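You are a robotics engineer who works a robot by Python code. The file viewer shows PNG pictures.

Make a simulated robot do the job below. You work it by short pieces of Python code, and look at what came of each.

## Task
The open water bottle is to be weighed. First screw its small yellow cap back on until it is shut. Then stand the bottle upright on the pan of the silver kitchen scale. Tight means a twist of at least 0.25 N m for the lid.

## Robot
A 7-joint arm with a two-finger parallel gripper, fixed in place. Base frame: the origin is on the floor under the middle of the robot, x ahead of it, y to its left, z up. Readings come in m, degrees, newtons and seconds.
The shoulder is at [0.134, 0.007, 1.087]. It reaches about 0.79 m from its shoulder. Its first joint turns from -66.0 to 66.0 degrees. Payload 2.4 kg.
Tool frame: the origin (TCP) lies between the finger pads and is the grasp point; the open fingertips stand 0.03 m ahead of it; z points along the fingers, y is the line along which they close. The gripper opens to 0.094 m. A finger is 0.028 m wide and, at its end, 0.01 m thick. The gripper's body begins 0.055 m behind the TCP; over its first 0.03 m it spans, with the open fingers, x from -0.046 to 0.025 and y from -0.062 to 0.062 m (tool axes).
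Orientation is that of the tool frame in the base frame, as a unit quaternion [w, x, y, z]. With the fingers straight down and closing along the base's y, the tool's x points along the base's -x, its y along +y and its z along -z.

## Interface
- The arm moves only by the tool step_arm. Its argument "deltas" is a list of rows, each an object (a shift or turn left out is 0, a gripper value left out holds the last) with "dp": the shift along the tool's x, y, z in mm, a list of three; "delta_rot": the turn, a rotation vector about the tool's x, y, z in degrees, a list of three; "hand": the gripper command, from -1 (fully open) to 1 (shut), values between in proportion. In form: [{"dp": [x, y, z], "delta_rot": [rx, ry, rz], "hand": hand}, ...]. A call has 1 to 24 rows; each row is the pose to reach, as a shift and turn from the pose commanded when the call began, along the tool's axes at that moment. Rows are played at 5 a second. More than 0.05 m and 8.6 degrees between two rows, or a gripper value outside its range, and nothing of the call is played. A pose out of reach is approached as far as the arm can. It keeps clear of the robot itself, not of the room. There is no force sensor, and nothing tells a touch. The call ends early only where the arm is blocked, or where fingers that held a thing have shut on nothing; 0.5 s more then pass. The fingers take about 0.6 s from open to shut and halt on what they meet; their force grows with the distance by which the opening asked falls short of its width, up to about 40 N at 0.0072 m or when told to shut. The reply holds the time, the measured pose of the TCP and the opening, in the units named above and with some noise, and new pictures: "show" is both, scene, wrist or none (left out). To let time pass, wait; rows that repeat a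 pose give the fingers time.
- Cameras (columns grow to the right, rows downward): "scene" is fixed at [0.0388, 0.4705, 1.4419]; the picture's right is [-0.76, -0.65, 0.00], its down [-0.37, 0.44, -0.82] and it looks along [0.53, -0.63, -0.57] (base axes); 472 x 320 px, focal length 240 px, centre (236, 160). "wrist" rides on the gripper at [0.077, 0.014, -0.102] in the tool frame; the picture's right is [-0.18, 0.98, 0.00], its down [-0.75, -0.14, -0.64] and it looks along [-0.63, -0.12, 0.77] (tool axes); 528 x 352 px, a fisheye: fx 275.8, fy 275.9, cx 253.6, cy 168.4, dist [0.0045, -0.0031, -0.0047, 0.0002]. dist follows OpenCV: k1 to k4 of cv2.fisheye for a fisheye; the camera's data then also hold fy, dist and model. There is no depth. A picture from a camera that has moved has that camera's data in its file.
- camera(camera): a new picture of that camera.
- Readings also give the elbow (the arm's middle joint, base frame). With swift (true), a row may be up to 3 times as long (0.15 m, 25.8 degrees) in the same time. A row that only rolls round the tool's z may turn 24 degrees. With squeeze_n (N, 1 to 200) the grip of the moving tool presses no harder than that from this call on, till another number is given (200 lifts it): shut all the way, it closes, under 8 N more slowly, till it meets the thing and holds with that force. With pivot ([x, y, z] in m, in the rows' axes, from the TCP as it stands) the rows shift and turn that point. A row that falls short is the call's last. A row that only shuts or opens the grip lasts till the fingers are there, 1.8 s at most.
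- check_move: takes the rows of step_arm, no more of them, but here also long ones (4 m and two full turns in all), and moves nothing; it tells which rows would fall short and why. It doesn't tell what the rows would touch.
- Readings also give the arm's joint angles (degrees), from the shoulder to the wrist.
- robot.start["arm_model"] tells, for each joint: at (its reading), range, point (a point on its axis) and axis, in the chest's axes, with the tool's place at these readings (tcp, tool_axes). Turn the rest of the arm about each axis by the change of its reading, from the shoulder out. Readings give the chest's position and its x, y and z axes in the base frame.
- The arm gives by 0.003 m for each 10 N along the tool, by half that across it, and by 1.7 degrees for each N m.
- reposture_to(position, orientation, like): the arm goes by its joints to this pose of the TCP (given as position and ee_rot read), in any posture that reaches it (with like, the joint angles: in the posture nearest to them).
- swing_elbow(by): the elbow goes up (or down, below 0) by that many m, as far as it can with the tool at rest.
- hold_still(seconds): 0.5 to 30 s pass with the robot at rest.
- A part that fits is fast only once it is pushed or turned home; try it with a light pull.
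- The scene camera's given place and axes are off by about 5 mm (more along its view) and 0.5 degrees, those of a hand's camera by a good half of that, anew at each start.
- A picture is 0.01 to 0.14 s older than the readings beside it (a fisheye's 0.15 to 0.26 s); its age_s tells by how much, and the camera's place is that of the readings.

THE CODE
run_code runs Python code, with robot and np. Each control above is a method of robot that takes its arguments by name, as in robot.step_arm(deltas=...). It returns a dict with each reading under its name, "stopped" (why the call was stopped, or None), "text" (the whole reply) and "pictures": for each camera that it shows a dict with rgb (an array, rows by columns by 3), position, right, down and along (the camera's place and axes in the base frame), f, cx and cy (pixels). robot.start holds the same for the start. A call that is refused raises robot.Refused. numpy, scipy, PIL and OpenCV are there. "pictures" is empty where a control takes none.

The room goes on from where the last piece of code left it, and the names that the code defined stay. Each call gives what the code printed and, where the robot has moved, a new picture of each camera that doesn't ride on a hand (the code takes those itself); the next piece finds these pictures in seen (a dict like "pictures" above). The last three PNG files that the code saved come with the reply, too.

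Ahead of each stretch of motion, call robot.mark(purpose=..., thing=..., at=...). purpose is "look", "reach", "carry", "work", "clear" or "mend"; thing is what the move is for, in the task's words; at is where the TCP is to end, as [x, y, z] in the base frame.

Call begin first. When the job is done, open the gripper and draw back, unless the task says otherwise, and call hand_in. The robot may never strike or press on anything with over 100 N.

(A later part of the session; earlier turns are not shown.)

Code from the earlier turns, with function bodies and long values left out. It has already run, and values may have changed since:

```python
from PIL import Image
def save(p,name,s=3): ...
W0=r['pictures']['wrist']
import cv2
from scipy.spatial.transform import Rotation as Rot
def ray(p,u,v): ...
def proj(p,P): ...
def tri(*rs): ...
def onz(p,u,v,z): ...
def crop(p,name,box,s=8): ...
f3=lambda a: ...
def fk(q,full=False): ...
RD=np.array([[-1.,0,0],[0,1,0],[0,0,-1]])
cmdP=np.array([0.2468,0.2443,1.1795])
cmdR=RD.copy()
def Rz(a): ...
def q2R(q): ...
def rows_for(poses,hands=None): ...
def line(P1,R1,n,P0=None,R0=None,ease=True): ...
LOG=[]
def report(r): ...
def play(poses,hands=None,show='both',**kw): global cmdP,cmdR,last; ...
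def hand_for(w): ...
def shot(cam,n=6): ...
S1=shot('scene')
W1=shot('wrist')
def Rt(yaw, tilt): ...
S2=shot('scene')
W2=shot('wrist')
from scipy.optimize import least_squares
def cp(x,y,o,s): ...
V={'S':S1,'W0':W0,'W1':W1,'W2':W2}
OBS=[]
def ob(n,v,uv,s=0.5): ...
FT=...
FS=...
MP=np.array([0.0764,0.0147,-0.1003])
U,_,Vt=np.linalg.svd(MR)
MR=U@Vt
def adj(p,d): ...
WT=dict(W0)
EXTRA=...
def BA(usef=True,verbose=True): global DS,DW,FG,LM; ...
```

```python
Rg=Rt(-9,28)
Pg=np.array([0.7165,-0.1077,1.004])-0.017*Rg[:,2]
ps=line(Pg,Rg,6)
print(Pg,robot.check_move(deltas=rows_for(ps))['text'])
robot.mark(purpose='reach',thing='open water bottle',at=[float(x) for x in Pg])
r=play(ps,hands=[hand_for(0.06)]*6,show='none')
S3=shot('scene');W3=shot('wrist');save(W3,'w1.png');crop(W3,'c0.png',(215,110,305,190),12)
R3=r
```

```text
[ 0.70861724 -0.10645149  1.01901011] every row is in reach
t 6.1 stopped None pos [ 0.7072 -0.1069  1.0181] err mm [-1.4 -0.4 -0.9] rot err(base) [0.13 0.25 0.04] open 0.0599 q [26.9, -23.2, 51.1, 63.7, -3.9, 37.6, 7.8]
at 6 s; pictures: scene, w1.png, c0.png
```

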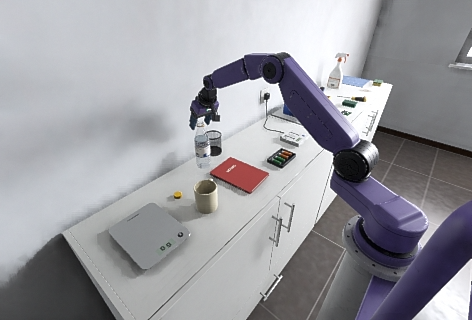

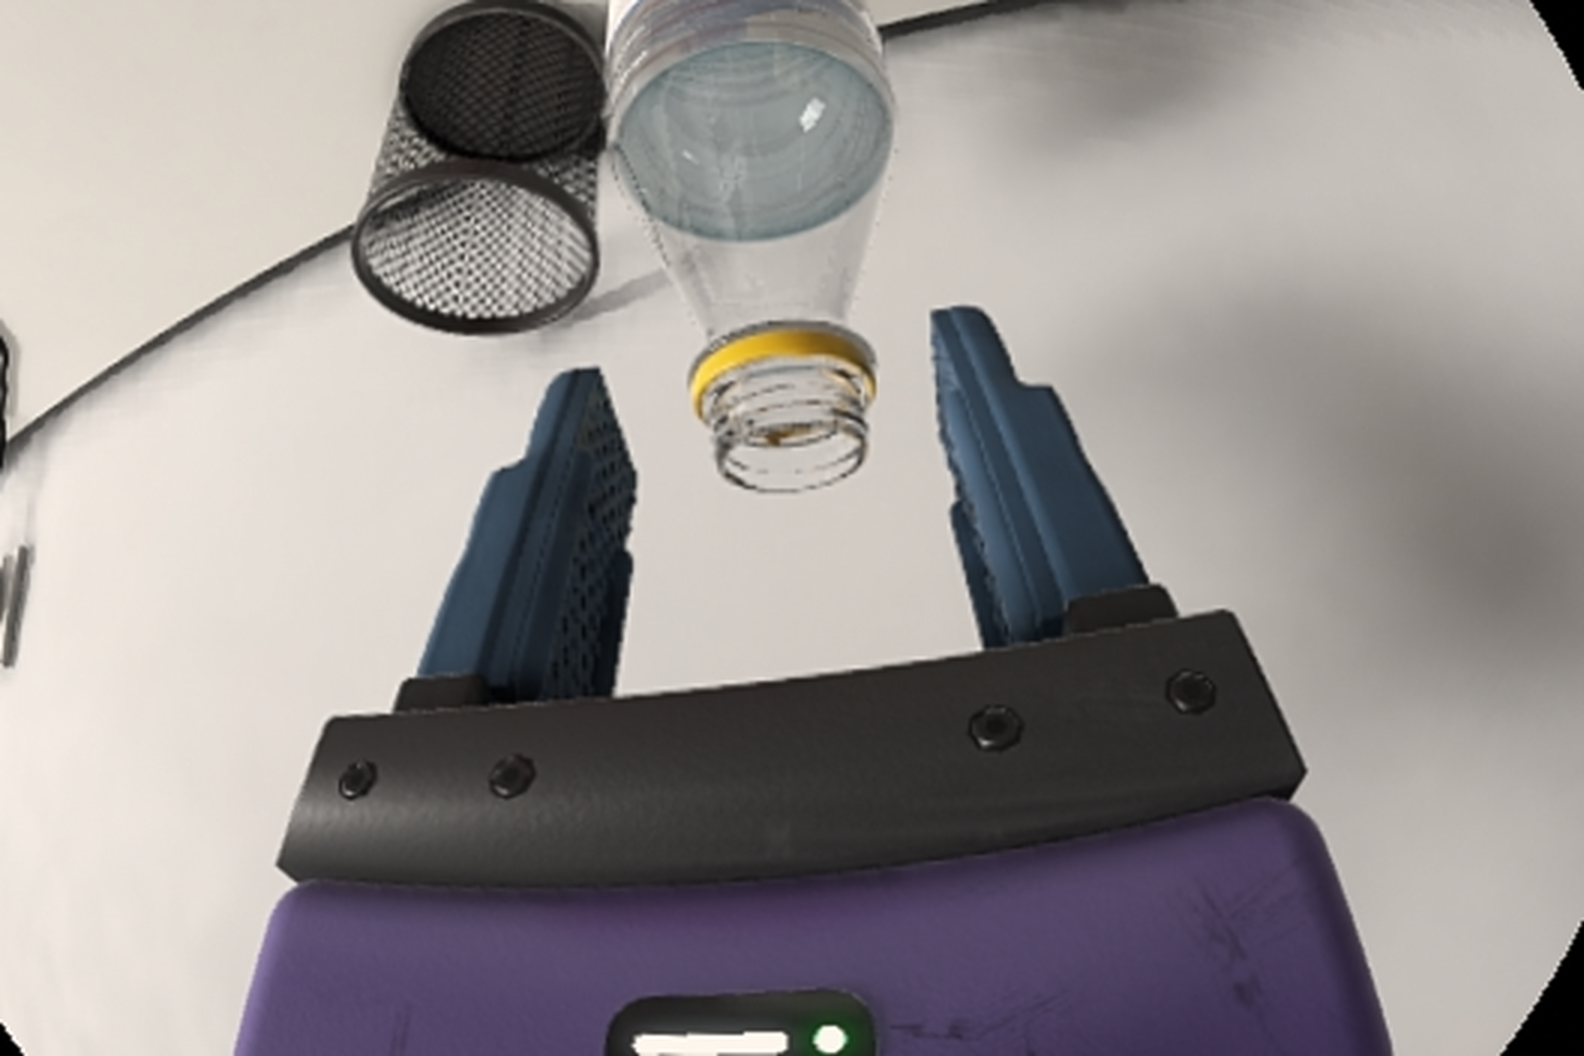

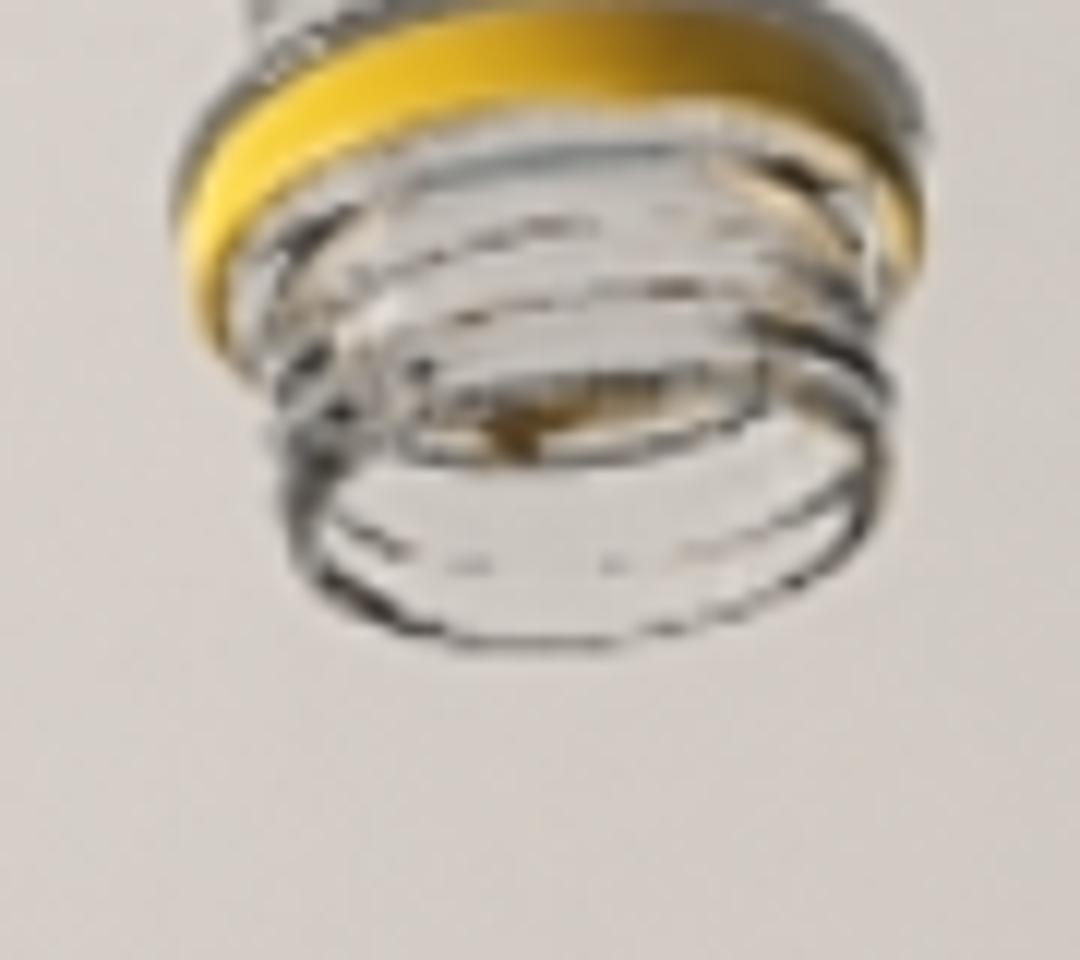

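```python
from scipy.ndimage import map_coordinates, gaussian_filter
from PIL import ImageDraw
def circ(c,r,a,R=np.eye(3)): 
    a=np.radians(a);return np.array(c)+(np.stack([r*np.cos(a),r*np.sin(a),0*a],1))@R.T
def dist_to_circ(C,c,r,uv,R=np.eye(3)):
    q=proj(C,circ(c,r,np.arange(0,360,1.),R));t=np.roll(q,-1,0)-np.roll(q,1,0);n=np.stack([t[:,1],-t[:,0]],1);n/=np.linalg.norm(n,axis=1)[:,None]
    i=np.argmin(((uv[:,None]-q[None])**2).sum(2),1);return ((uv-q[i])*n[i]).sum(1)
def overlay(p,name,box,s,curves=(),pts=()):
    im=Image.fromarray(p['rgb']).crop(box); im=im.resize((im.width*s,im.height*s),Image.BICUBIC);d=ImageDraw.Draw(im)
    cols=['red','lime','blue','cyan','magenta','orange']
    for i,c in enumerate(curves): d.line([tuple(x) for x in (np.array(c)+0.5-box[:2])*s],fill=cols[i%6],width=1)
    for c in pts:
        for x,y in (np.atleast_2d(c)+0.5-box[:2])*s: d.ellipse([x-2,y-2,x+2,y+2],fill='white',outline='black')
    im.save(name)
def edges(img,C,c,r,angs,sign=0,w=2.5,R=np.eye(3)):
    q=proj(C,circ(c,r,angs,R));t=proj(C,circ(c,r,angs+1,R))-q;n=np.stack([t[:,1],-t[:,0]],1);n/=np.linalg.norm(n,axis=1)[:,None]
    cc=proj(C,c)[0];n*=np.sign(((q-cc)*n).sum(1))[:,None];out=[]
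    s=np.arange(-w,w+.01,.05)
    for qi,ni in zip(q,n):
        f=lambda o: map_coordinates(img,[(qi[1]+(s+o)*ni[1]),(qi[0]+(s+o)*ni[0])],order=3,prefilter=False)
        g=f(.5)-f(-.5);g=np.abs(g) if sign==0 else g*sign
        k=np.argmax(g)
        if 0<k<len(s)-1: out.append(qi+s[k]*ni)
    return np.array(out)
def yel(p):
    a=p['rgb'].astype(float);return (a[...,0]+a[...,1])/2-a[...,2]
def blu(p):
    a=p['rgb'].astype(float);return a[...,2]-a[...,0]
A360=np.arange(0,361,3.)
C2,C3=adj(W2,DW),adj(W3,DW)
x=np.array([0.7175,-0.1077,0.995,0.999,0.0157,0.9346,0.0295,1.011,0.0125])
mouth={2:np.array([cp(a,b,(235,98),16) for a,b in[(278,660),(305,725),(380,772),(500,790),(630,772),(740,730),(795,680),(808,620)]]),
       3:np.array([cp(a,b,(215,110),12) for a,b in[(285,520),(305,580),(385,630),(470,650),(560,652),(680,637),(800,592),(872,530),(887,470)]])}
for it in range(4):
    E={}
    for k,C in((2,C2),(3,C3)):
        E[k]=(edges(yel(C),C,[x[0],x[1],x[2]],x[4],np.arange(85,255,5.),-1,3),edges(yel(C),C,[x[0],x[1],x[3]],x[4],np.arange(120,220,5.),1,3),edges(blu(C),C,[x[0],x[1],x[5]],x[6],np.arange(0,360,6.),-1,4))
    def res(x):
        r=[]
        for k,C in((2,C2),(3,C3)):
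            r+=[dist_to_circ(C,[x[0],x[1],x[2]],x[4],E[k][0]),dist_to_circ(C,[x[0],x[1],x[3]],x[4],E[k][1]),dist_to_circ(C,[x[0],x[1],x[5]],x[6],E[k][2])*.6,dist_to_circ(C,[x[0],x[1],x[7]],x[8],mouth[k])]
        return np.concatenate(r)
    s=least_squares(res,x,x_scale=.001,loss='soft_l1',f_scale=.5);x=s.x;print(x.round(4),np.sqrt(np.mean(s.fun**2)))
BX=x.copy()
for k,C in((2,C2),(3,C3)):
    overlay(C,f'c{k}.png',(195,5,305,175),7,[proj(C,circ([x[0],x[1],z],rr,A360)) for z,rr in((x[2],x[4]),(x[3],x[4]),(x[5],x[6]),(x[7],x[8]))],E[k])
def toolpose(p):
    R=np.stack([p['right'],p['down'],p['along']],1);U,_,Vt=np.linalg.svd(R);R=U@Vt@MR.T;return np.array(p['position'])-R@MP,R
P,R=toolpose(W3);print(P,'mouth in tool',R.T@(np.array([x[0],x[1],x[7]])-P),'ring',R.T@(np.array([x[0],x[1],x[2]])-P))
```

```text
[ 0.7161 -0.1076  0.9962  1.0007  0.0163  0.9352  0.0299  1.01    0.0132] 0.8468706302266548
[ 0.707  -0.1055  1.0018  1.0062  0.0153  0.9437  0.0284  1.0143  0.0125] 0.8551819969312703
[ 0.7038 -0.1047  1.0037  1.0081  0.015   0.9466  0.0279  1.0158  0.0123] 0.8640948072925747
[ 0.7036 -0.1047  1.0039  1.0083  0.015   0.9469  0.0279  1.0159  0.0123] 0.877271405842485
[ 0.7069057  -0.1077934   1.01970892] mouth in tool [0.00508632 0.00257404 0.00161753] ring [0.01070449 0.00258167 0.0122528 ]
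at 6 s; pictures: c2.png, c3.png
```

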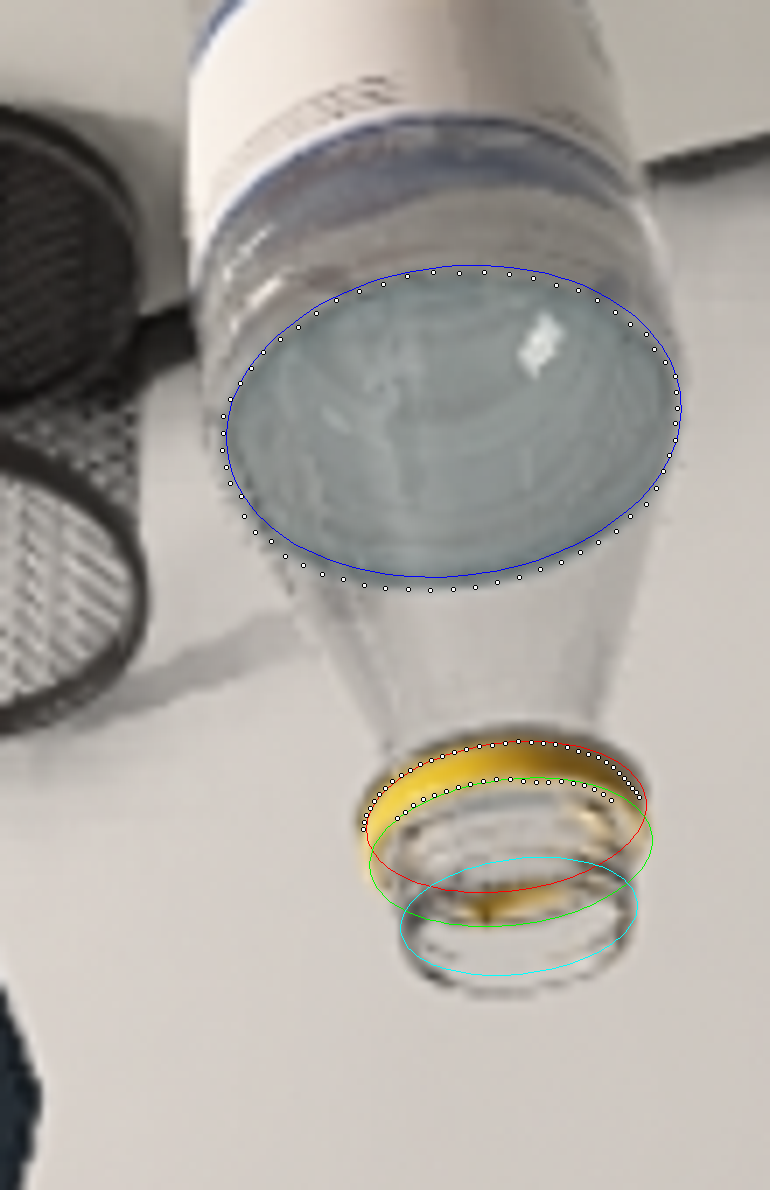

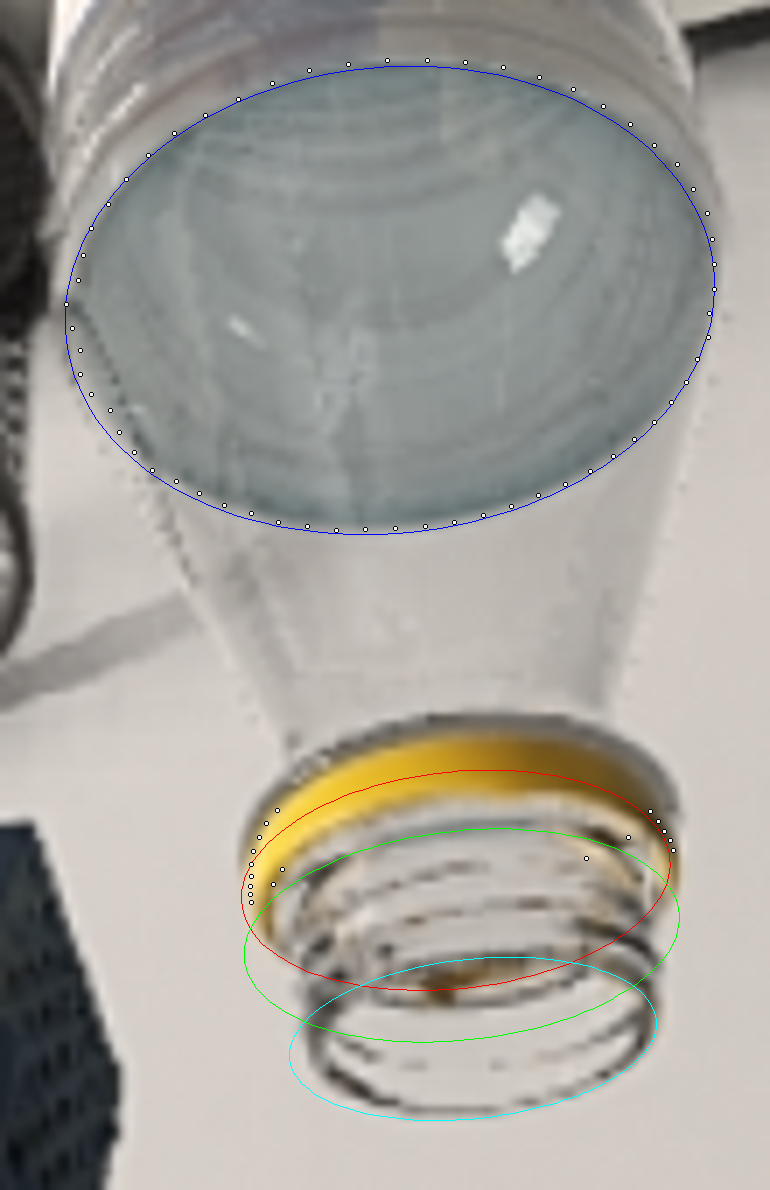

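```python
def pe(p):
    P,R=toolpose(p);return 'P',P.round(4),'err',((P-cmdP)*1000).round(1),Rot.from_matrix(R@cmdR.T).as_rotvec(degrees=True).round(2)
print(pe(W3),W3['position'])
for i in range(3):
    r=robot.camera(camera='wrist');p=r['pictures']['wrist'];print(pe(p),p['position'],p['age_s'],r['taken'])
print(cv2.phaseCorrelate(p['rgb'][0:110,110:300,1].astype(float),W3['rgb'][0:110,110:300,1].astype(float)))
for w,P0,R0 in((W0,[0.2468,0.2443,1.1795],RD),(LOG[0]['pictures']['wrist'],[.56,.125,1.06],RD),(W1,[.56,.125,1.06],RD),(W2,[0.648,-0.099,1.062],Rg)):
    P,R=toolpose(w);print(((P-P0)*1000).round(1),Rot.from_matrix(R@R0.T).as_rotvec(degrees=True).round(2))
for r in [robot.start]+LOG:
    P,R=fk(r['joint angles']);print((P-r['position']).round(4),Rot.from_matrix(R@q2R(r['ee_rot']).T).as_rotvec(degrees=True).round(2),r['chest position'])
```

```text
('P', array([ 0.7069, -0.1078,  1.0197]), 'err', array([-1.7, -1.3,  0.7]), array([-0.01,  0.16,  0.03])) [ 0.5962 -0.0754  1.0727]
('P', array([ 0.7069, -0.1078,  1.0197]), 'err', array([-1.7, -1.3,  0.7]), array([-0.01,  0.16,  0.03])) [ 0.5962 -0.0754  1.0727] 0.203 
('P', array([ 0.7069, -0.1078,  1.0197]), 'err', array([-1.7, -1.3,  0.7]), array([-0.01,  0.16,  0.03])) [ 0.5962 -0.0754  1.0727] 0.203 
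('P', array([ 0.7069, -0.1078,  1.0197]), 'err', array([-1.7, -1.3,  0.7]), array([-0.01,  0.16,  0.03])) [ 0.5962 -0.0754  1.0727] 0.203 
((-0.011662759077353257, -0.005068568655246963), 0.9991601917907589)
[-0.1 -0.6 -0.4] [-0.06 -0.12 -0.11]
[-0.5  0.  -0.5] [-0.07  0.05  0.03]
[-0.5  0.  -0.5] [-0.07  0.05  0.03]
[ 0.6 -0.7 -0.7] [-0.01  0.12  0.07]
[0.0004 0.0005 0.0007] [ 0.2   0.07 -0.01] [0.0011, -0.0001, 1.1205]
[-0.0003  0.0007 -0.0006] [0.13 0.22 0.05] [0.0011, -0.0001, 1.1205]
[-0.0003  0.0001 -0.0002] [-0.05  0.06  0.02] [0.0011, -0.0001, 1.1205]
[0.0007 0.     0.0007] [-0.   -0.02 -0.02] [0.0011, -0.0001, 1.1205]
at 6 s; pictures: none, as the robot has not moved
```

```python
def camfrom(p,P,R):
    q=dict(p);q['position']=np.array(P)+R@MP;q['right'],q['down'],q['along']=(R@MR).T;return q
def fuse(p,r,Pc,Rc,wc=1.0):
    P1,R1=toolpose(p);P2,R2=np.array(r['position']),q2R(r['ee_rot']);P3,R3=fk(r['joint angles'])
    w=np.array([1,1,1,wc]);P=(np.array([P1,P2,P3,np.array(Pc)+[-.0002,-.0002,-.0005]])*w[:,None]).sum(0)/w.sum()
    R=Rot.from_matrix([R1,R2,R3,Rc]).mean(weights=w).as_matrix();return camfrom(p,P,R)
F0=fuse(W0,robot.start,[0.2468,0.2443,1.18],RD);F1=fuse(W1,LOG[0],[.56,.125,1.06],RD);F2=fuse(W2,LOG[1],[0.648,-0.099,1.062],Rg);F3=fuse(W3,LOG[2],cmdP,cmdR)
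def fitneck(C,x0,mo=None,water=True,rr=0.016,az=170):
    x=np.array(x0,float)
    for it,w in enumerate((6,4,2.5,2.5)):
        E=[edges(yel(C),C,[x[0],x[1],x[2]],rr,np.arange(az-85,az+85,5.),-1,w),edges(yel(C),C,[x[0],x[1],x[3]],rr,np.arange(az-50,az+50,5.),1,w),edges(blu(C),C,[x[0],x[1],x[5]],x[6],np.arange(0,360,6.),-1,w)]
        def res(x):
            r=[dist_to_circ(C,[x[0],x[1],x[2]],rr,E[0]),dist_to_circ(C,[x[0],x[1],x[3]],rr,E[1]),dist_to_circ(C,[x[0],x[1],x[5]],x[6],E[2])*.6,dist_to_circ(C,[x[0],x[1],x[7]],x[8],mo),[(x[4]-rr)*1e4]]
            return np.concatenate(r)
        s=least_squares(res,x,x_scale=.001,loss='soft_l1',f_scale=.5);x=s.x
    print(x.round(4),np.sqrt(np.mean(s.fun**2)).round(2),'dist',np.linalg.norm(x[:3]-C['position']).round(4));return x,E
x0=[0.7165,-0.1077,0.995,0.999,0.016,0.9346,0.0295,1.011,0.0125]
out={}
for k,F in((2,F2),(3,F3)):
    C=adj(F,DW);x,E=fitneck(C,x0,mouth[k]);out[k]=(x,E)
    overlay(C,f'c{k}.png',(195,5,305,175),7,[proj(C,circ([x[0],x[1],z],rr,A360)) for z,rr in((x[2],x[4]),(x[3],x[4]),(x[5],x[6]),(x[7],x[8]))],E)
P,R=toolpose(F3);print(P,'mouth in tool',R.T@(np.array([x[0],x[1],x[7]])-P),'ring',R.T@(np.array([x[0],x[1],x[2]])-P))
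```

```text
[ 0.7201 -0.1087  0.9928  0.9975  0.016   0.9321  0.031   1.009   0.0133] 0.2 dist 0.227
[ 0.7179 -0.1067  0.9916  0.9965  0.016   0.9304  0.0312  1.0082  0.0133] 0.28 dist 0.1523
[ 0.70761155 -0.10706065  1.018783  ] mouth in tool [-0.00401426  0.00192232  0.0140384 ] ring [0.00376482 0.00191261 0.02877239]
at 6 s; pictures: c2.png, c3.png
```

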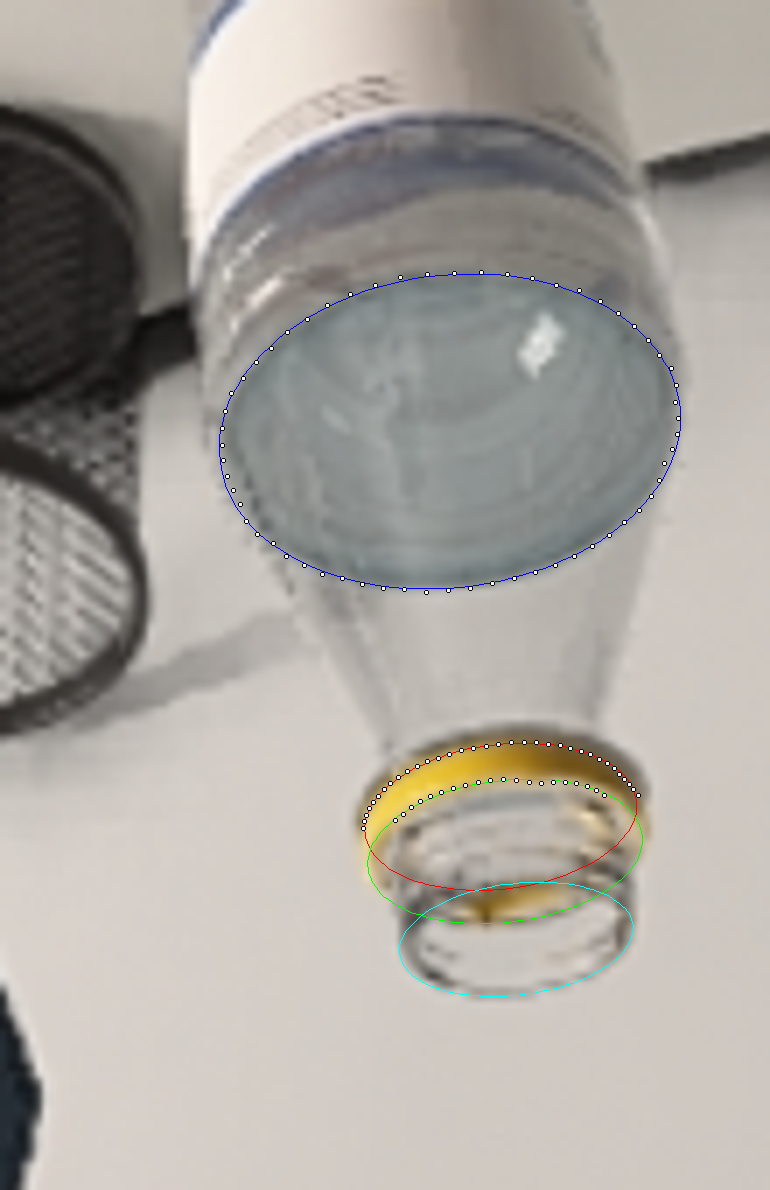

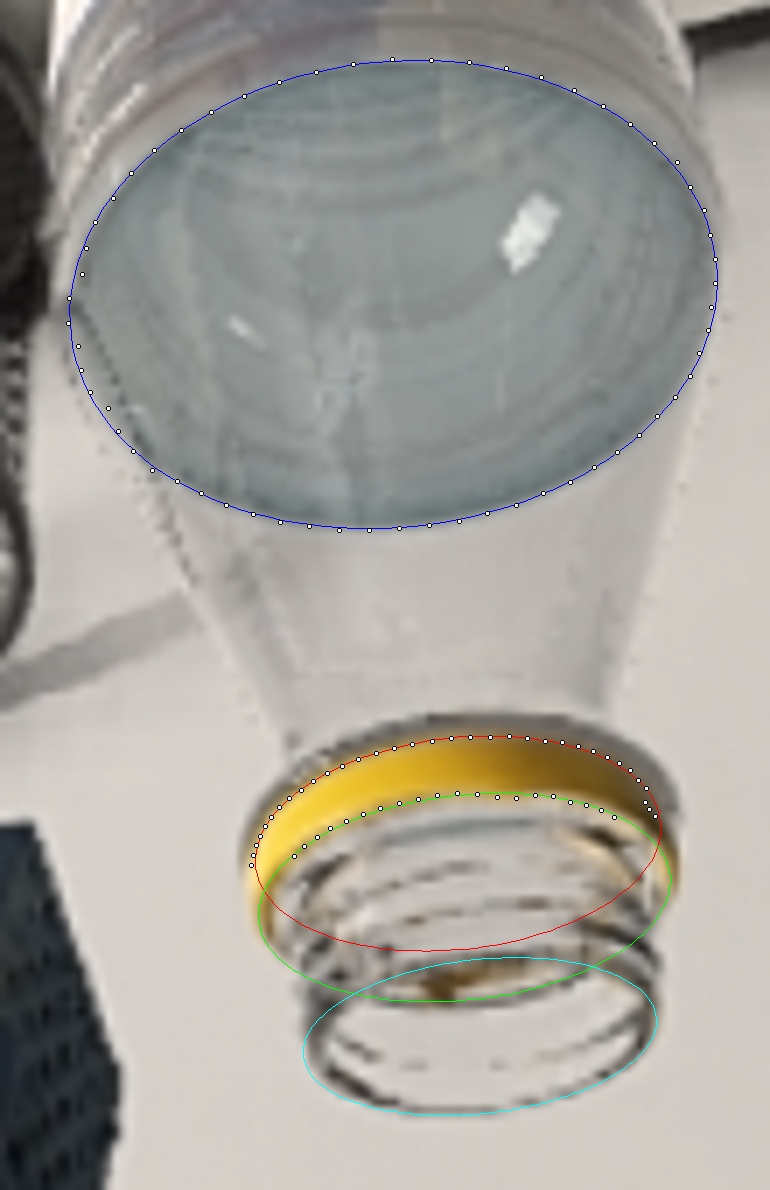

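```python
C1=adj(F1,DW)
print('handle tip',onz(C1,*cp(1045,495,(0,0),7),0.875),onz(adj(S1,DS),*cp(130,470,(200,140),12),0.875))
print('spiral',onz(C1,*cp(990,835,(0,0),7),0.80),onz(C1,*cp(860,560,(0,0),7),0.80))
Pg2=cmdP+Rg@np.array([0.001,0.0016,0.004])
ps=[(Pg2,Rg),(Pg2,Rg)]
robot.mark(purpose='reach',thing='open water bottle',at=[float(x) for x in Pg2])
r=play(ps,hands=[hand_for(0.05),1],show='none',squeeze_n=30)
S4=shot('scene');W4=shot('wrist');save(W4,'w1.png');F4=fuse(W4,r,cmdP,cmdR)
```

```text
handle tip [0.55067    0.00501388 0.875     ] [0.54859549 0.00694247 0.875     ]
spiral [ 0.64225371 -0.07263851  0.8       ] [ 0.57165951 -0.07600779  0.8       ]
t 7.8 stopped None pos [ 0.7118 -0.1038  1.0144] err mm [ 1.9  1.2 -0.6] rot err(base) [-0.05  0.15  0.24] open 0.0275 q [26.7, -23.1, 51.8, 63.3, -4.1, 37.2, 8.0]
at 8 s; pictures: scene, w1.png
```

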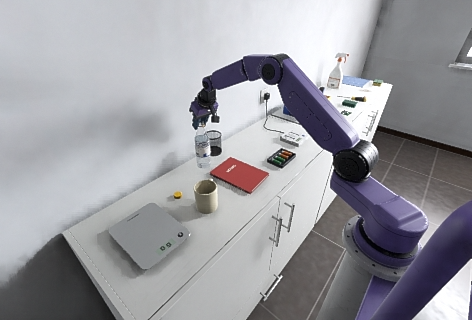

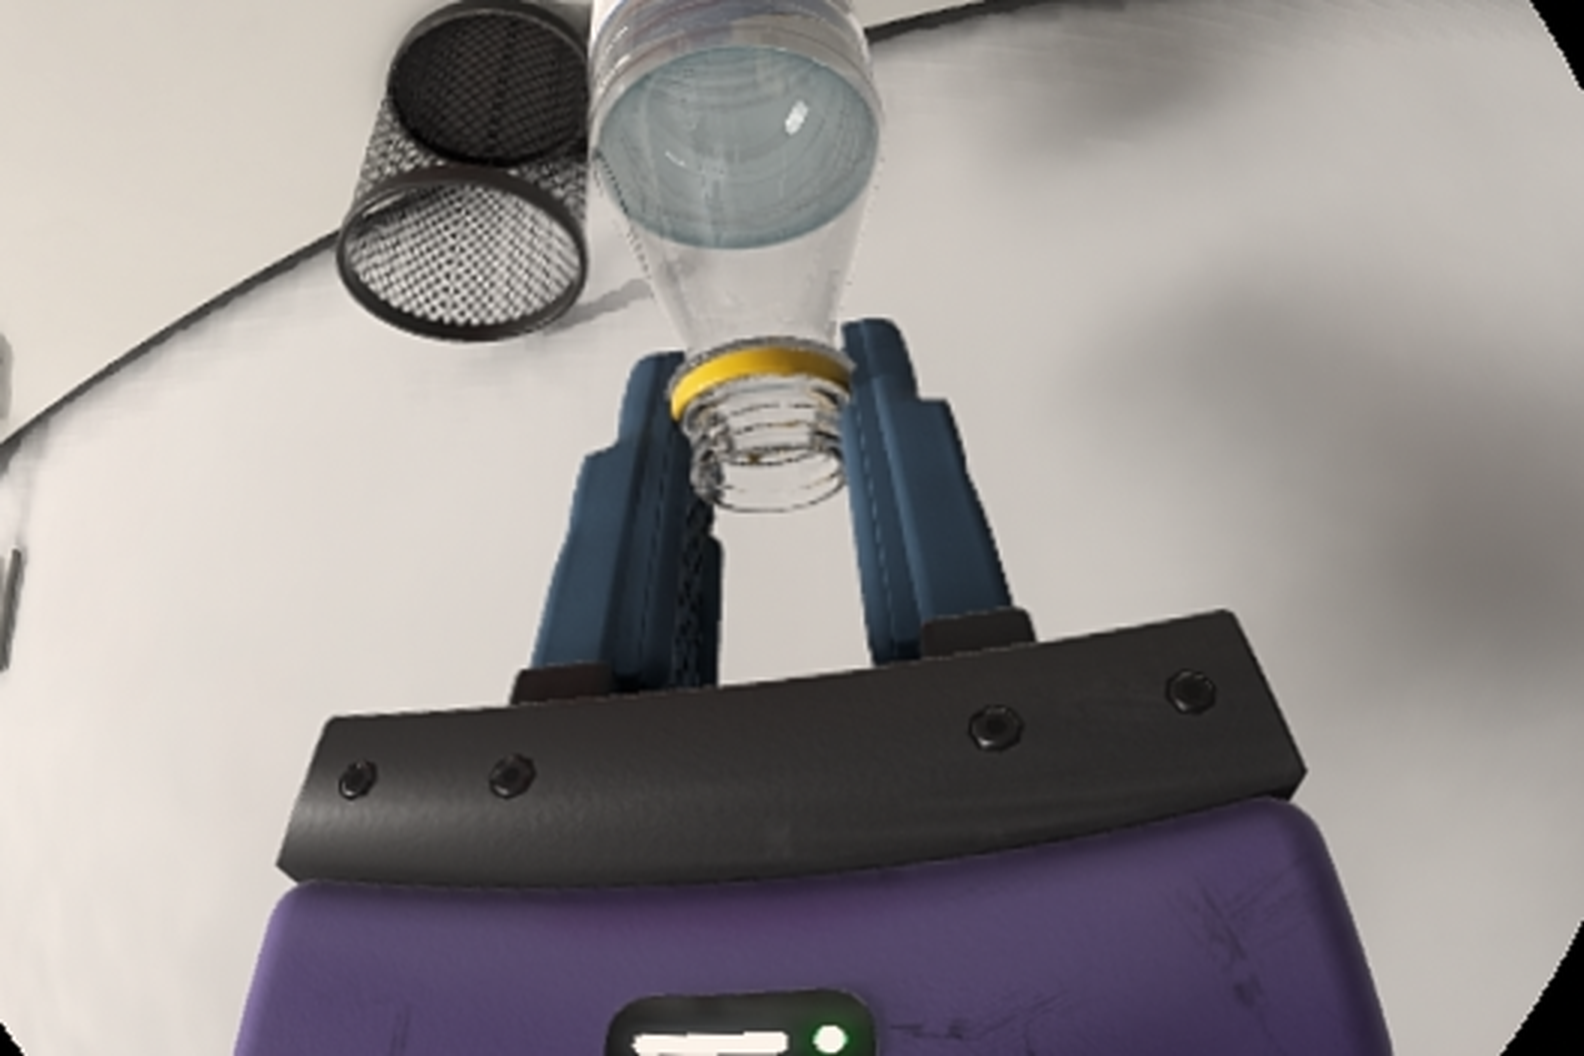

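```python
def sm(s): s=np.clip(s,0,1);return 3*s*s-2*s**3
P0=cmdP.copy();D=np.array([-0.092,0.087,0.0]);n=14;ps=[]
for i in range(1,n+1):
    s=i/n
    ps.append((P0+D*sm((s-0.12)/0.70)+np.array([0,0,0.034*(sm(s/0.32)-sm((s-0.58)/0.42))-0.0005*sm((s-.6)/.4)]),Rg))
print(robot.check_move(deltas=rows_for(ps))['text'])
robot.mark(purpose='carry',thing='open water bottle',at=[float(x) for x in ps[-1][0]])
r=play(ps,show='none')
S5=shot('scene');W5=shot('wrist');save(W5,'w1.png');F5=fuse(W5,r,cmdP,cmdR);crop(S5,'c0.png',(150,100,250,220),9)
```

```text
every row is in reach
t 10.9 stopped None pos [ 0.6189 -0.0169  1.0162] err mm [1.  1.1 1.7] rot err(base) [-0.05 -0.21  0.13] open 0.0267 q [23.2, -30.1, 34.0, 96.8, -19.0, 23.1, 31.6]
at 11 s; pictures: scene, w1.png, c0.png
```

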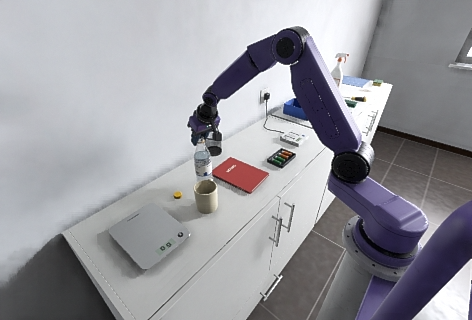

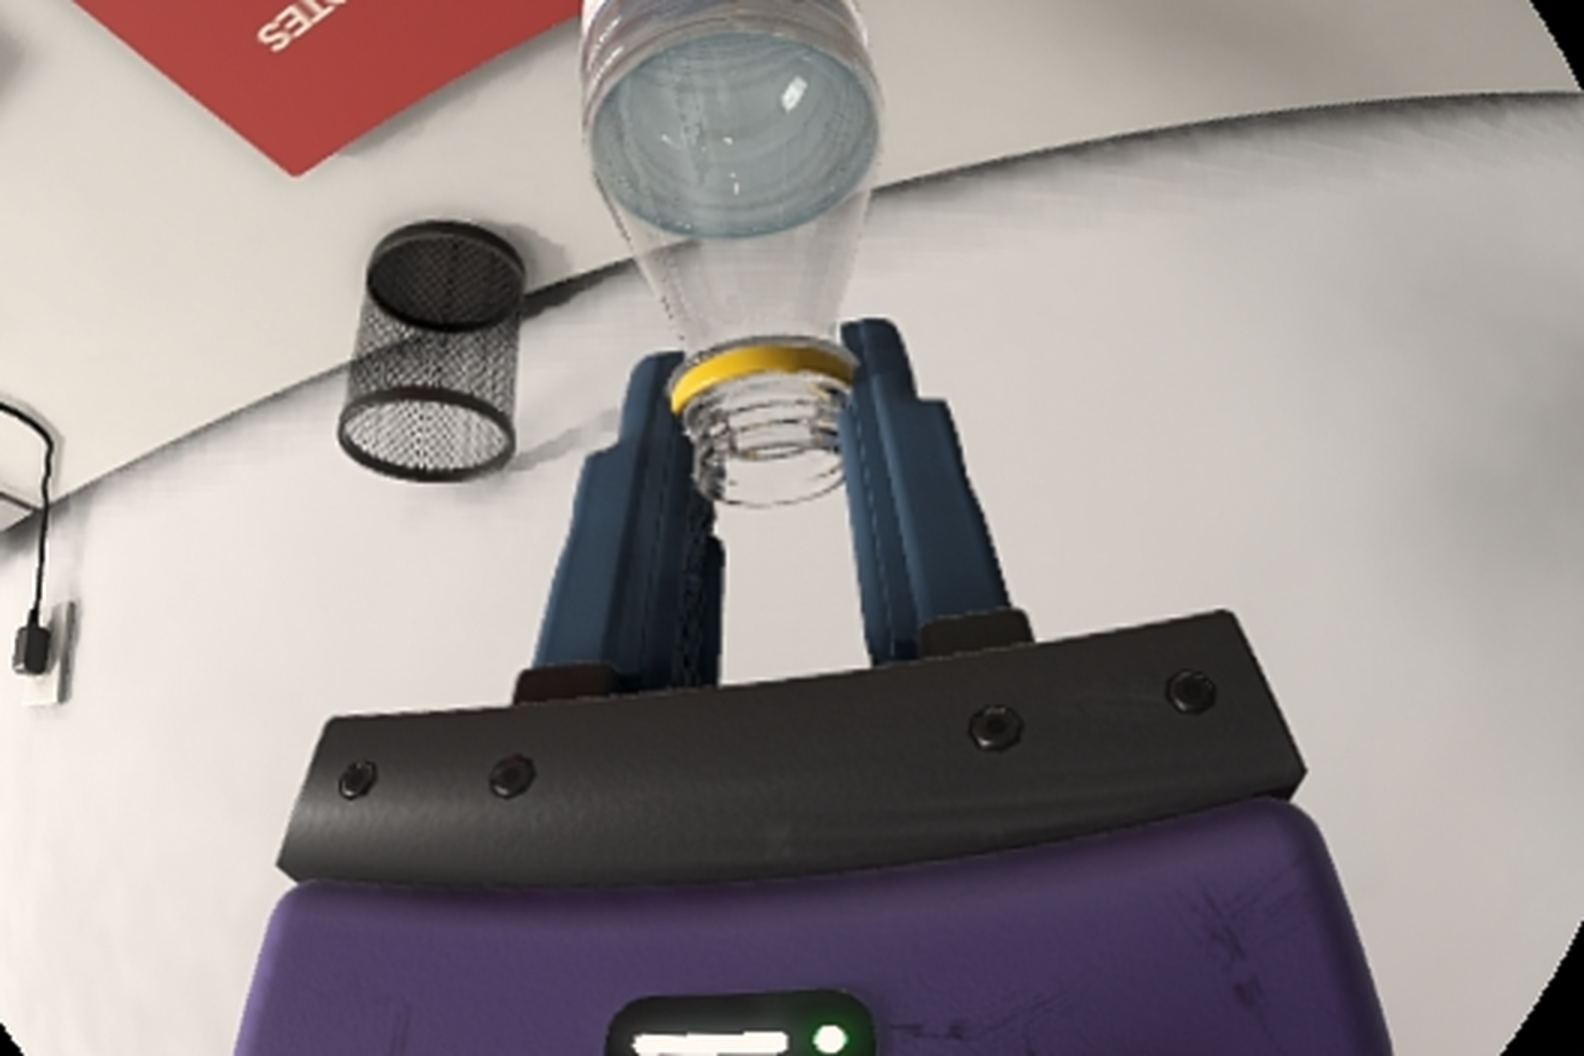

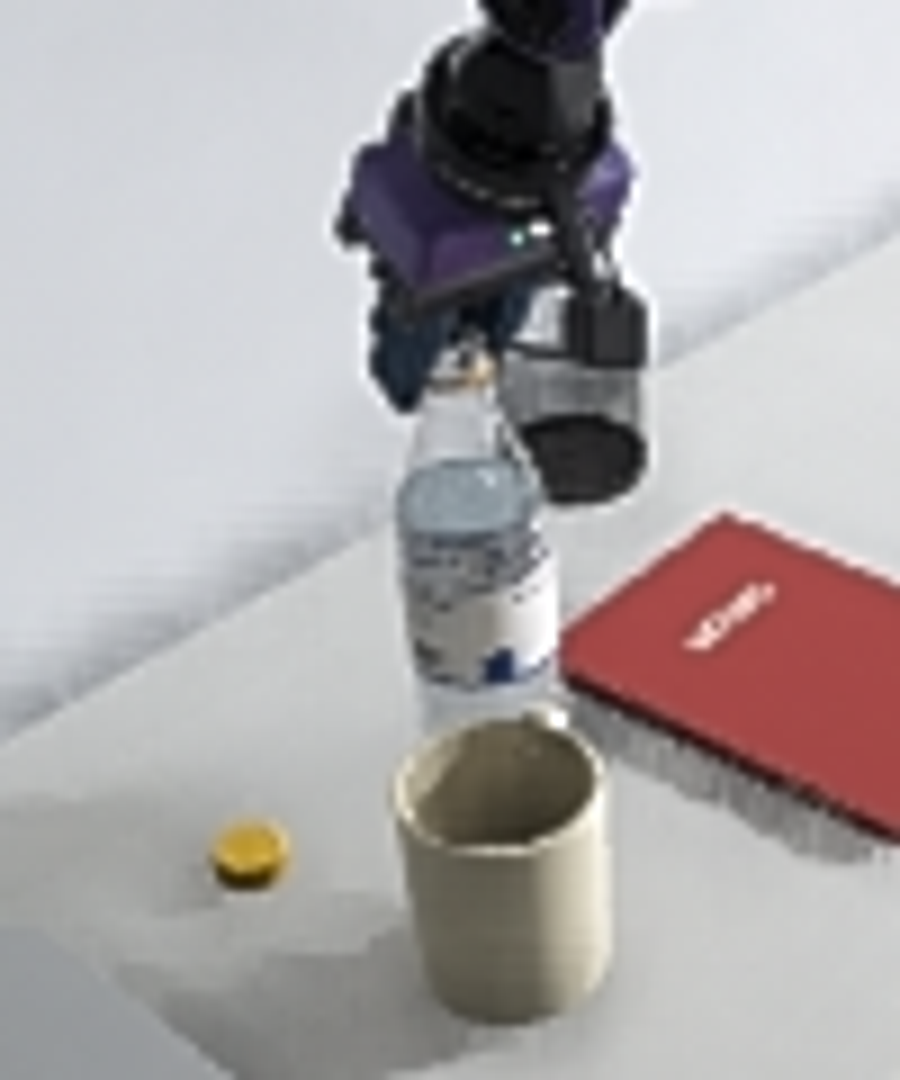

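```python
SC=0.98
GEO=dict(rr=0.016*SC,h=0.0048*SC,dw=0.061*SC,rw=0.0311*SC,hm=0.0165*SC,rm=0.0133*SC)
def fitbottle(C,c0,az=170,tilt=True,z=None,ws=(7,4,2.5,2.5),wang=np.arange(0,360,6.)):
    x=np.array(list(c0)+[0,0],float);G=GEO
    def geo(x):
        R=Rot.from_rotvec([x[3],x[4],0]).as_matrix();a=R[:,2];c=x[:3]
        return [(c,G['rr'],R),(c+a*G['h'],G['rr'],R),(c-a*G['dw'],G['rw'],np.eye(3)),(c+a*G['hm'],G['rm'],R)]
    for w in ws:
        g=geo(x)
        E=[edges(yel(C),C,g[0][0],g[0][1],np.arange(az-70,az+60,5.),-1,w,g[0][2]),edges(yel(C),C,g[1][0],g[1][1],np.arange(az-50,az+50,5.),1,w,g[1][2]),edges(blu(C),C,g[2][0],g[2][1],wang,-1,w)]
        def res(x):
            g=geo(x);r=[dist_to_circ(C,g[i][0],g[i][1],E[i],g[i][2]) for i in range(3)]
            if not tilt: r.append(x[3:]*1e4)
            if z is not None: r.append([(x[2]-z)*1e4])
            return np.concatenate(r)
        s=least_squares(res,x,x_scale=[.001]*3+[.01]*2,loss='soft_l1',f_scale=.5);x=s.x
    print('ring',x[:3].round(4),'tilt',np.degrees(x[3:]).round(2),'rms',np.sqrt(np.mean(s.fun**2)).round(2),[len(e) for e in E]);return x,E,[proj(C,circ(c,r,A360,R)) for c,r,R in geo(x)]
x3,_,_=fitbottle(adj(F3,DW),[0.7155,-0.1061,0.9932])
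x4,_,_=fitbottle(adj(F4,DW),[0.7155,-0.1061,0.9932])
x5,E,cv=fitbottle(adj(F5,DW),x4[:3]+D)
overlay(W5,'c0.png',(185,0,305,175),6,cv,E)
for F,x in((F3,x3),(F4,x4),(F5,x5)):
    P,R=toolpose(F);print(P.round(4),(R.T@(x[:3]-P)).round(4))
```

```text
ring [ 0.715  -0.106   0.9934] tilt [0.05 0.07] rms 0.29 [26, 20, 60]
ring [ 0.7158 -0.1071  0.9926] tilt [0.06 0.76] rms 0.39 [26, 20, 60]
ring [ 0.6214 -0.0189  0.9946] tilt [-0.24  2.25] rms 0.28 [26, 20, 59]
[ 0.7076 -0.1071  1.0188] [0.0055 0.0022 0.0257]
[ 0.7102 -0.1049  1.0145] [ 0.005  -0.0013  0.0222]
[ 0.6179 -0.0176  1.0159] [ 0.0068 -0.0007  0.0205]
at 11 s; pictures: c0.png
```

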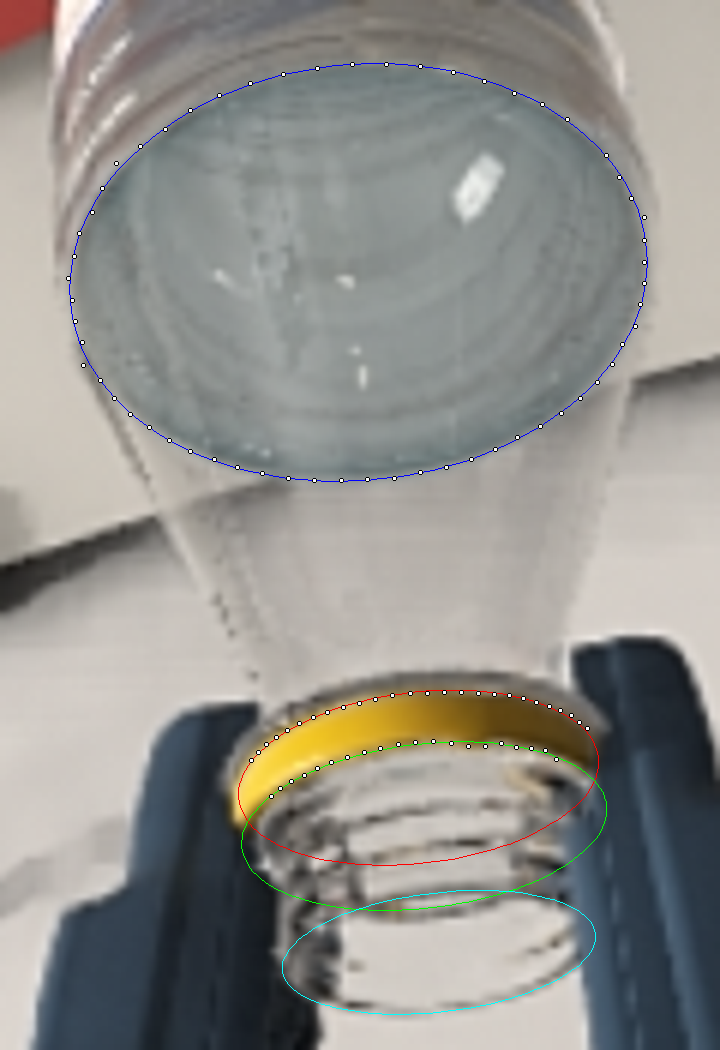

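```python
piv=np.array([0.6214-0.0077+0.024,-0.0197,0.797]);Q=Rot.from_rotvec(np.radians([0.25,-2.15,0])).as_matrix()
P1=piv+Q@(cmdP-piv)+[0,0,0.0005];R1=Q@cmdR
robot.mark(purpose='carry',thing='open water bottle',at=[float(x) for x in P1])
r=play(line(P1,R1,2),show='none')
robot.mark(purpose='clear',thing='open water bottle',at=[float(x) for x in P1])
r=play([(P1,R1)],hands=[hand_for(0.058)],show='none')
S6=shot('scene');W6=shot('wrist');F6=fuse(W6,r,cmdP,cmdR);crop(S6,'c0.png',(150,100,250,220),9)
x6,E,cv=fitbottle(adj(F6,DW),[0.614,-0.0195,0.9934])
overlay(W6,'c1.png',(0,0,400,260),4,cv,E)
```

```text
t 11.7 stopped None pos [ 0.6096 -0.0195  1.0172] err mm [-0.1 -0.5  3.1] rot err(base) [0.14 0.12 0.15] open 0.0267 q [23.4, -30.2, 32.2, 101.2, -22.8, 18.6, 35.7]
t 12.4 stopped None pos [ 0.6091 -0.0188  1.0141] err mm [-0.6  0.2 -0. ] rot err(base) [0.03 0.13 0.12] open 0.0577 q [23.1, -30.1, 32.3, 101.6, -23.6, 18.2, 36.6]
ring [ 0.6147 -0.0194  0.9949] tilt [-0.01  0.25] rms 0.26 [26, 20, 60]
at 12 s; pictures: scene, c0.png, c1.png
```

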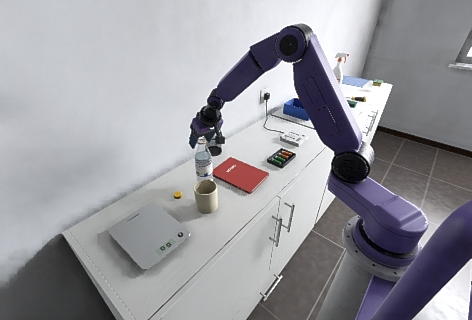

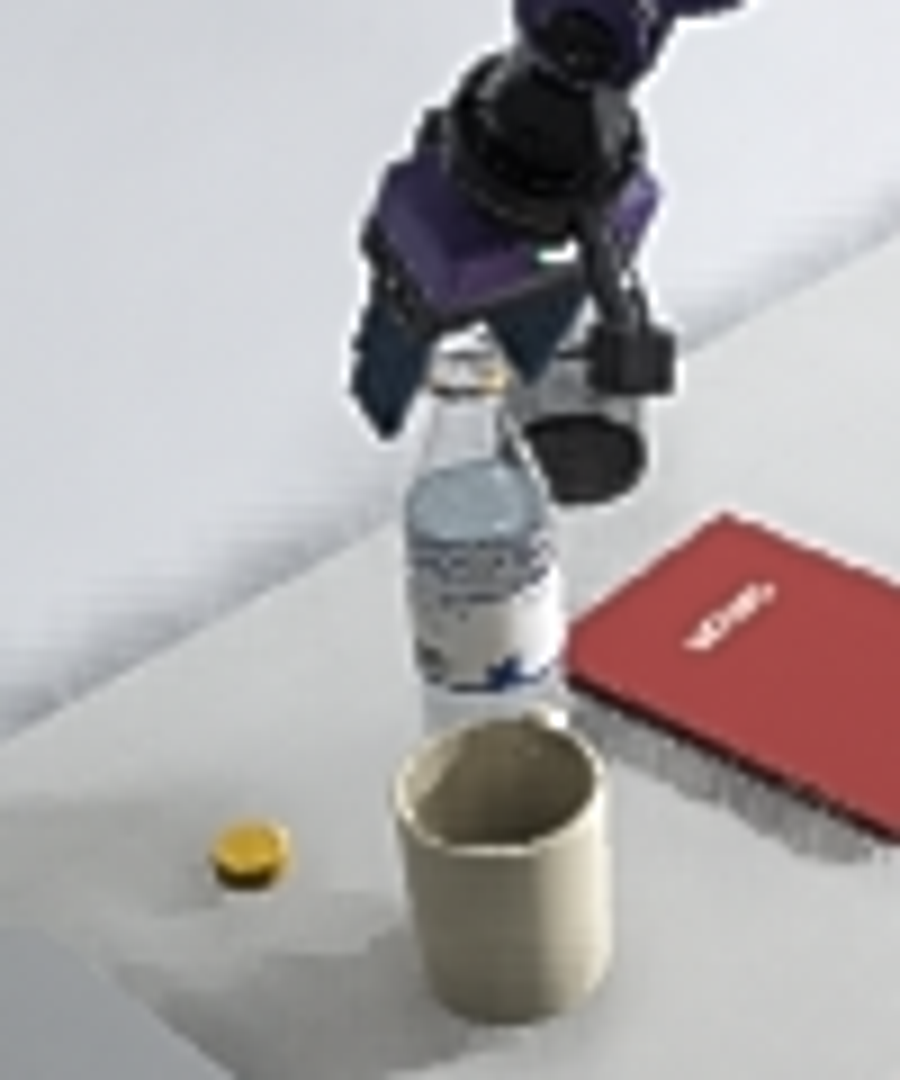

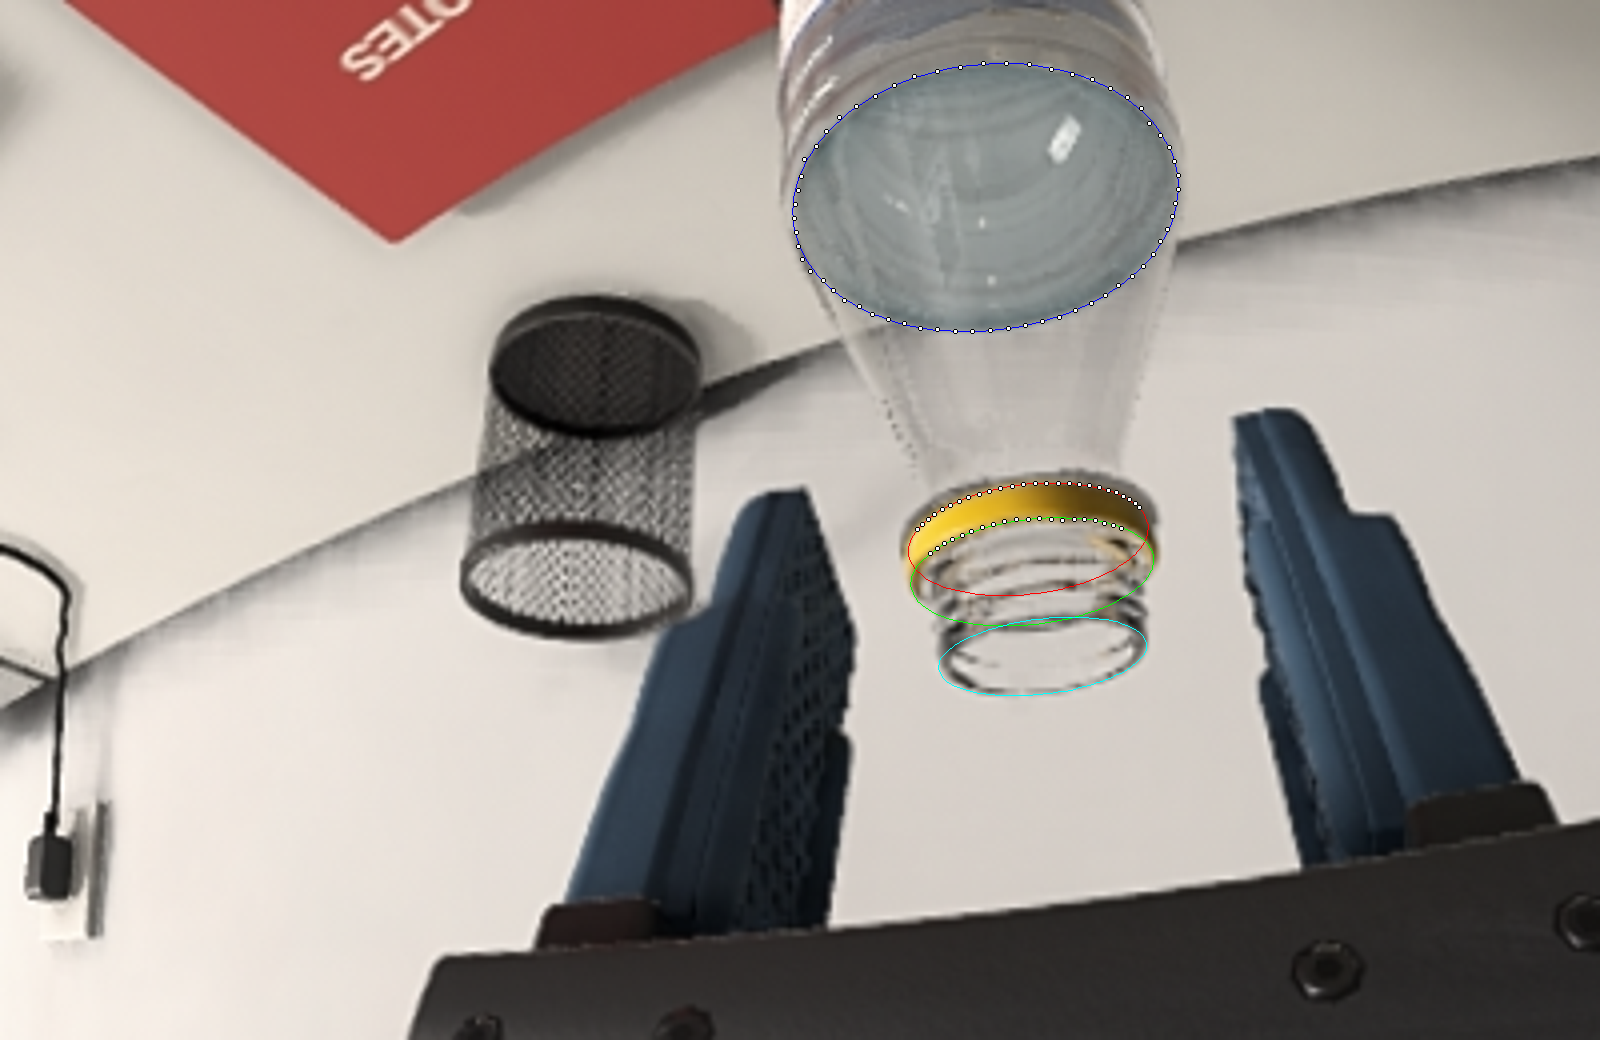

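```python
YAW0=169.0
P0=cmdP.copy();R0=cmdR.copy();T0=Rot.from_matrix(R0@(Rz(-9)@RD).T).as_rotvec()
n=15;ps=[]
for i in range(1,n+1):
    s=i/n
    xy=P0[:2]+(np.array([0.6405,0.098])-P0[:2])*sm((s-0.18)/0.5)
    z=P0[2]+0.052*sm(s/0.22)-(P0[2]+0.052-0.95)*sm((s-0.58)/0.42)
    R=Rot.from_rotvec(T0*(1-sm((s-0.08)/0.45))).as_matrix()@Rz(-9+(YAW0+9)*(0.5*sm((s-0.17)/0.75)+0.5*np.clip((s-0.17)/0.75,0,1)))@RD
    ps.append((np.array([*xy,z]),R))
print([round(np.degrees(Rot.from_matrix(ps[i][1]@ps[i-1][1].T).magnitude()),1) for i in range(1,n)]);print([p[0].round(3) for p in ps])
ck=robot.check_move(deltas=rows_for(ps))['text'];print(ck)
if 'every row' in ck:
    robot.mark(purpose='reach',thing='small yellow cap',at=[0.6405,0.0975,0.828])
    r=play(ps,show='none',swift=True)
    S7=shot('scene');W7=shot('wrist');F7=fuse(W7,r,cmdP,cmdR);save(W7,'w1.png');crop(S7,'c0.png',(110,70,250,220),7)
```

```text
[np.float64(1.2), np.float64(5.7), np.float64(13.0), np.float64(16.1), np.float64(18.2), np.float64(19.2), np.float64(19.6), np.float64(19.7), np.float64(19.1), np.float64(17.7), np.float64(15.6), np.float64(12.7), np.float64(7.6), np.float64(0.0)]
[array([ 0.61 , -0.019,  1.026]), array([ 0.61 , -0.019,  1.048]), array([ 0.61 , -0.018,  1.065]), array([ 0.612, -0.01 ,  1.066]), array([0.617, 0.007, 1.066]), array([0.622, 0.029, 1.066]), array([0.628, 0.052, 1.066]), array([0.634, 0.074, 1.066]), array([0.638, 0.09 , 1.065]), array([0.64 , 0.098, 1.053]), array([0.64 , 0.098, 1.031]), array([0.64 , 0.098, 1.004]), array([0.64 , 0.098, 0.978]), array([0.64 , 0.098, 0.958]), array([0.64 , 0.098, 0.95 ])]
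every row is in reach
t 15.9 stopped None pos [0.6407 0.099  0.9495] err mm [ 0.2  1.  -0.5] rot err(base) [0.   0.   0.45] open 0.0577 q [22.5, -38.8, 65.9, 44.2, 0.0, 69.9, -153.1]
at 16 s; pictures: scene, w1.png, c0.png
```

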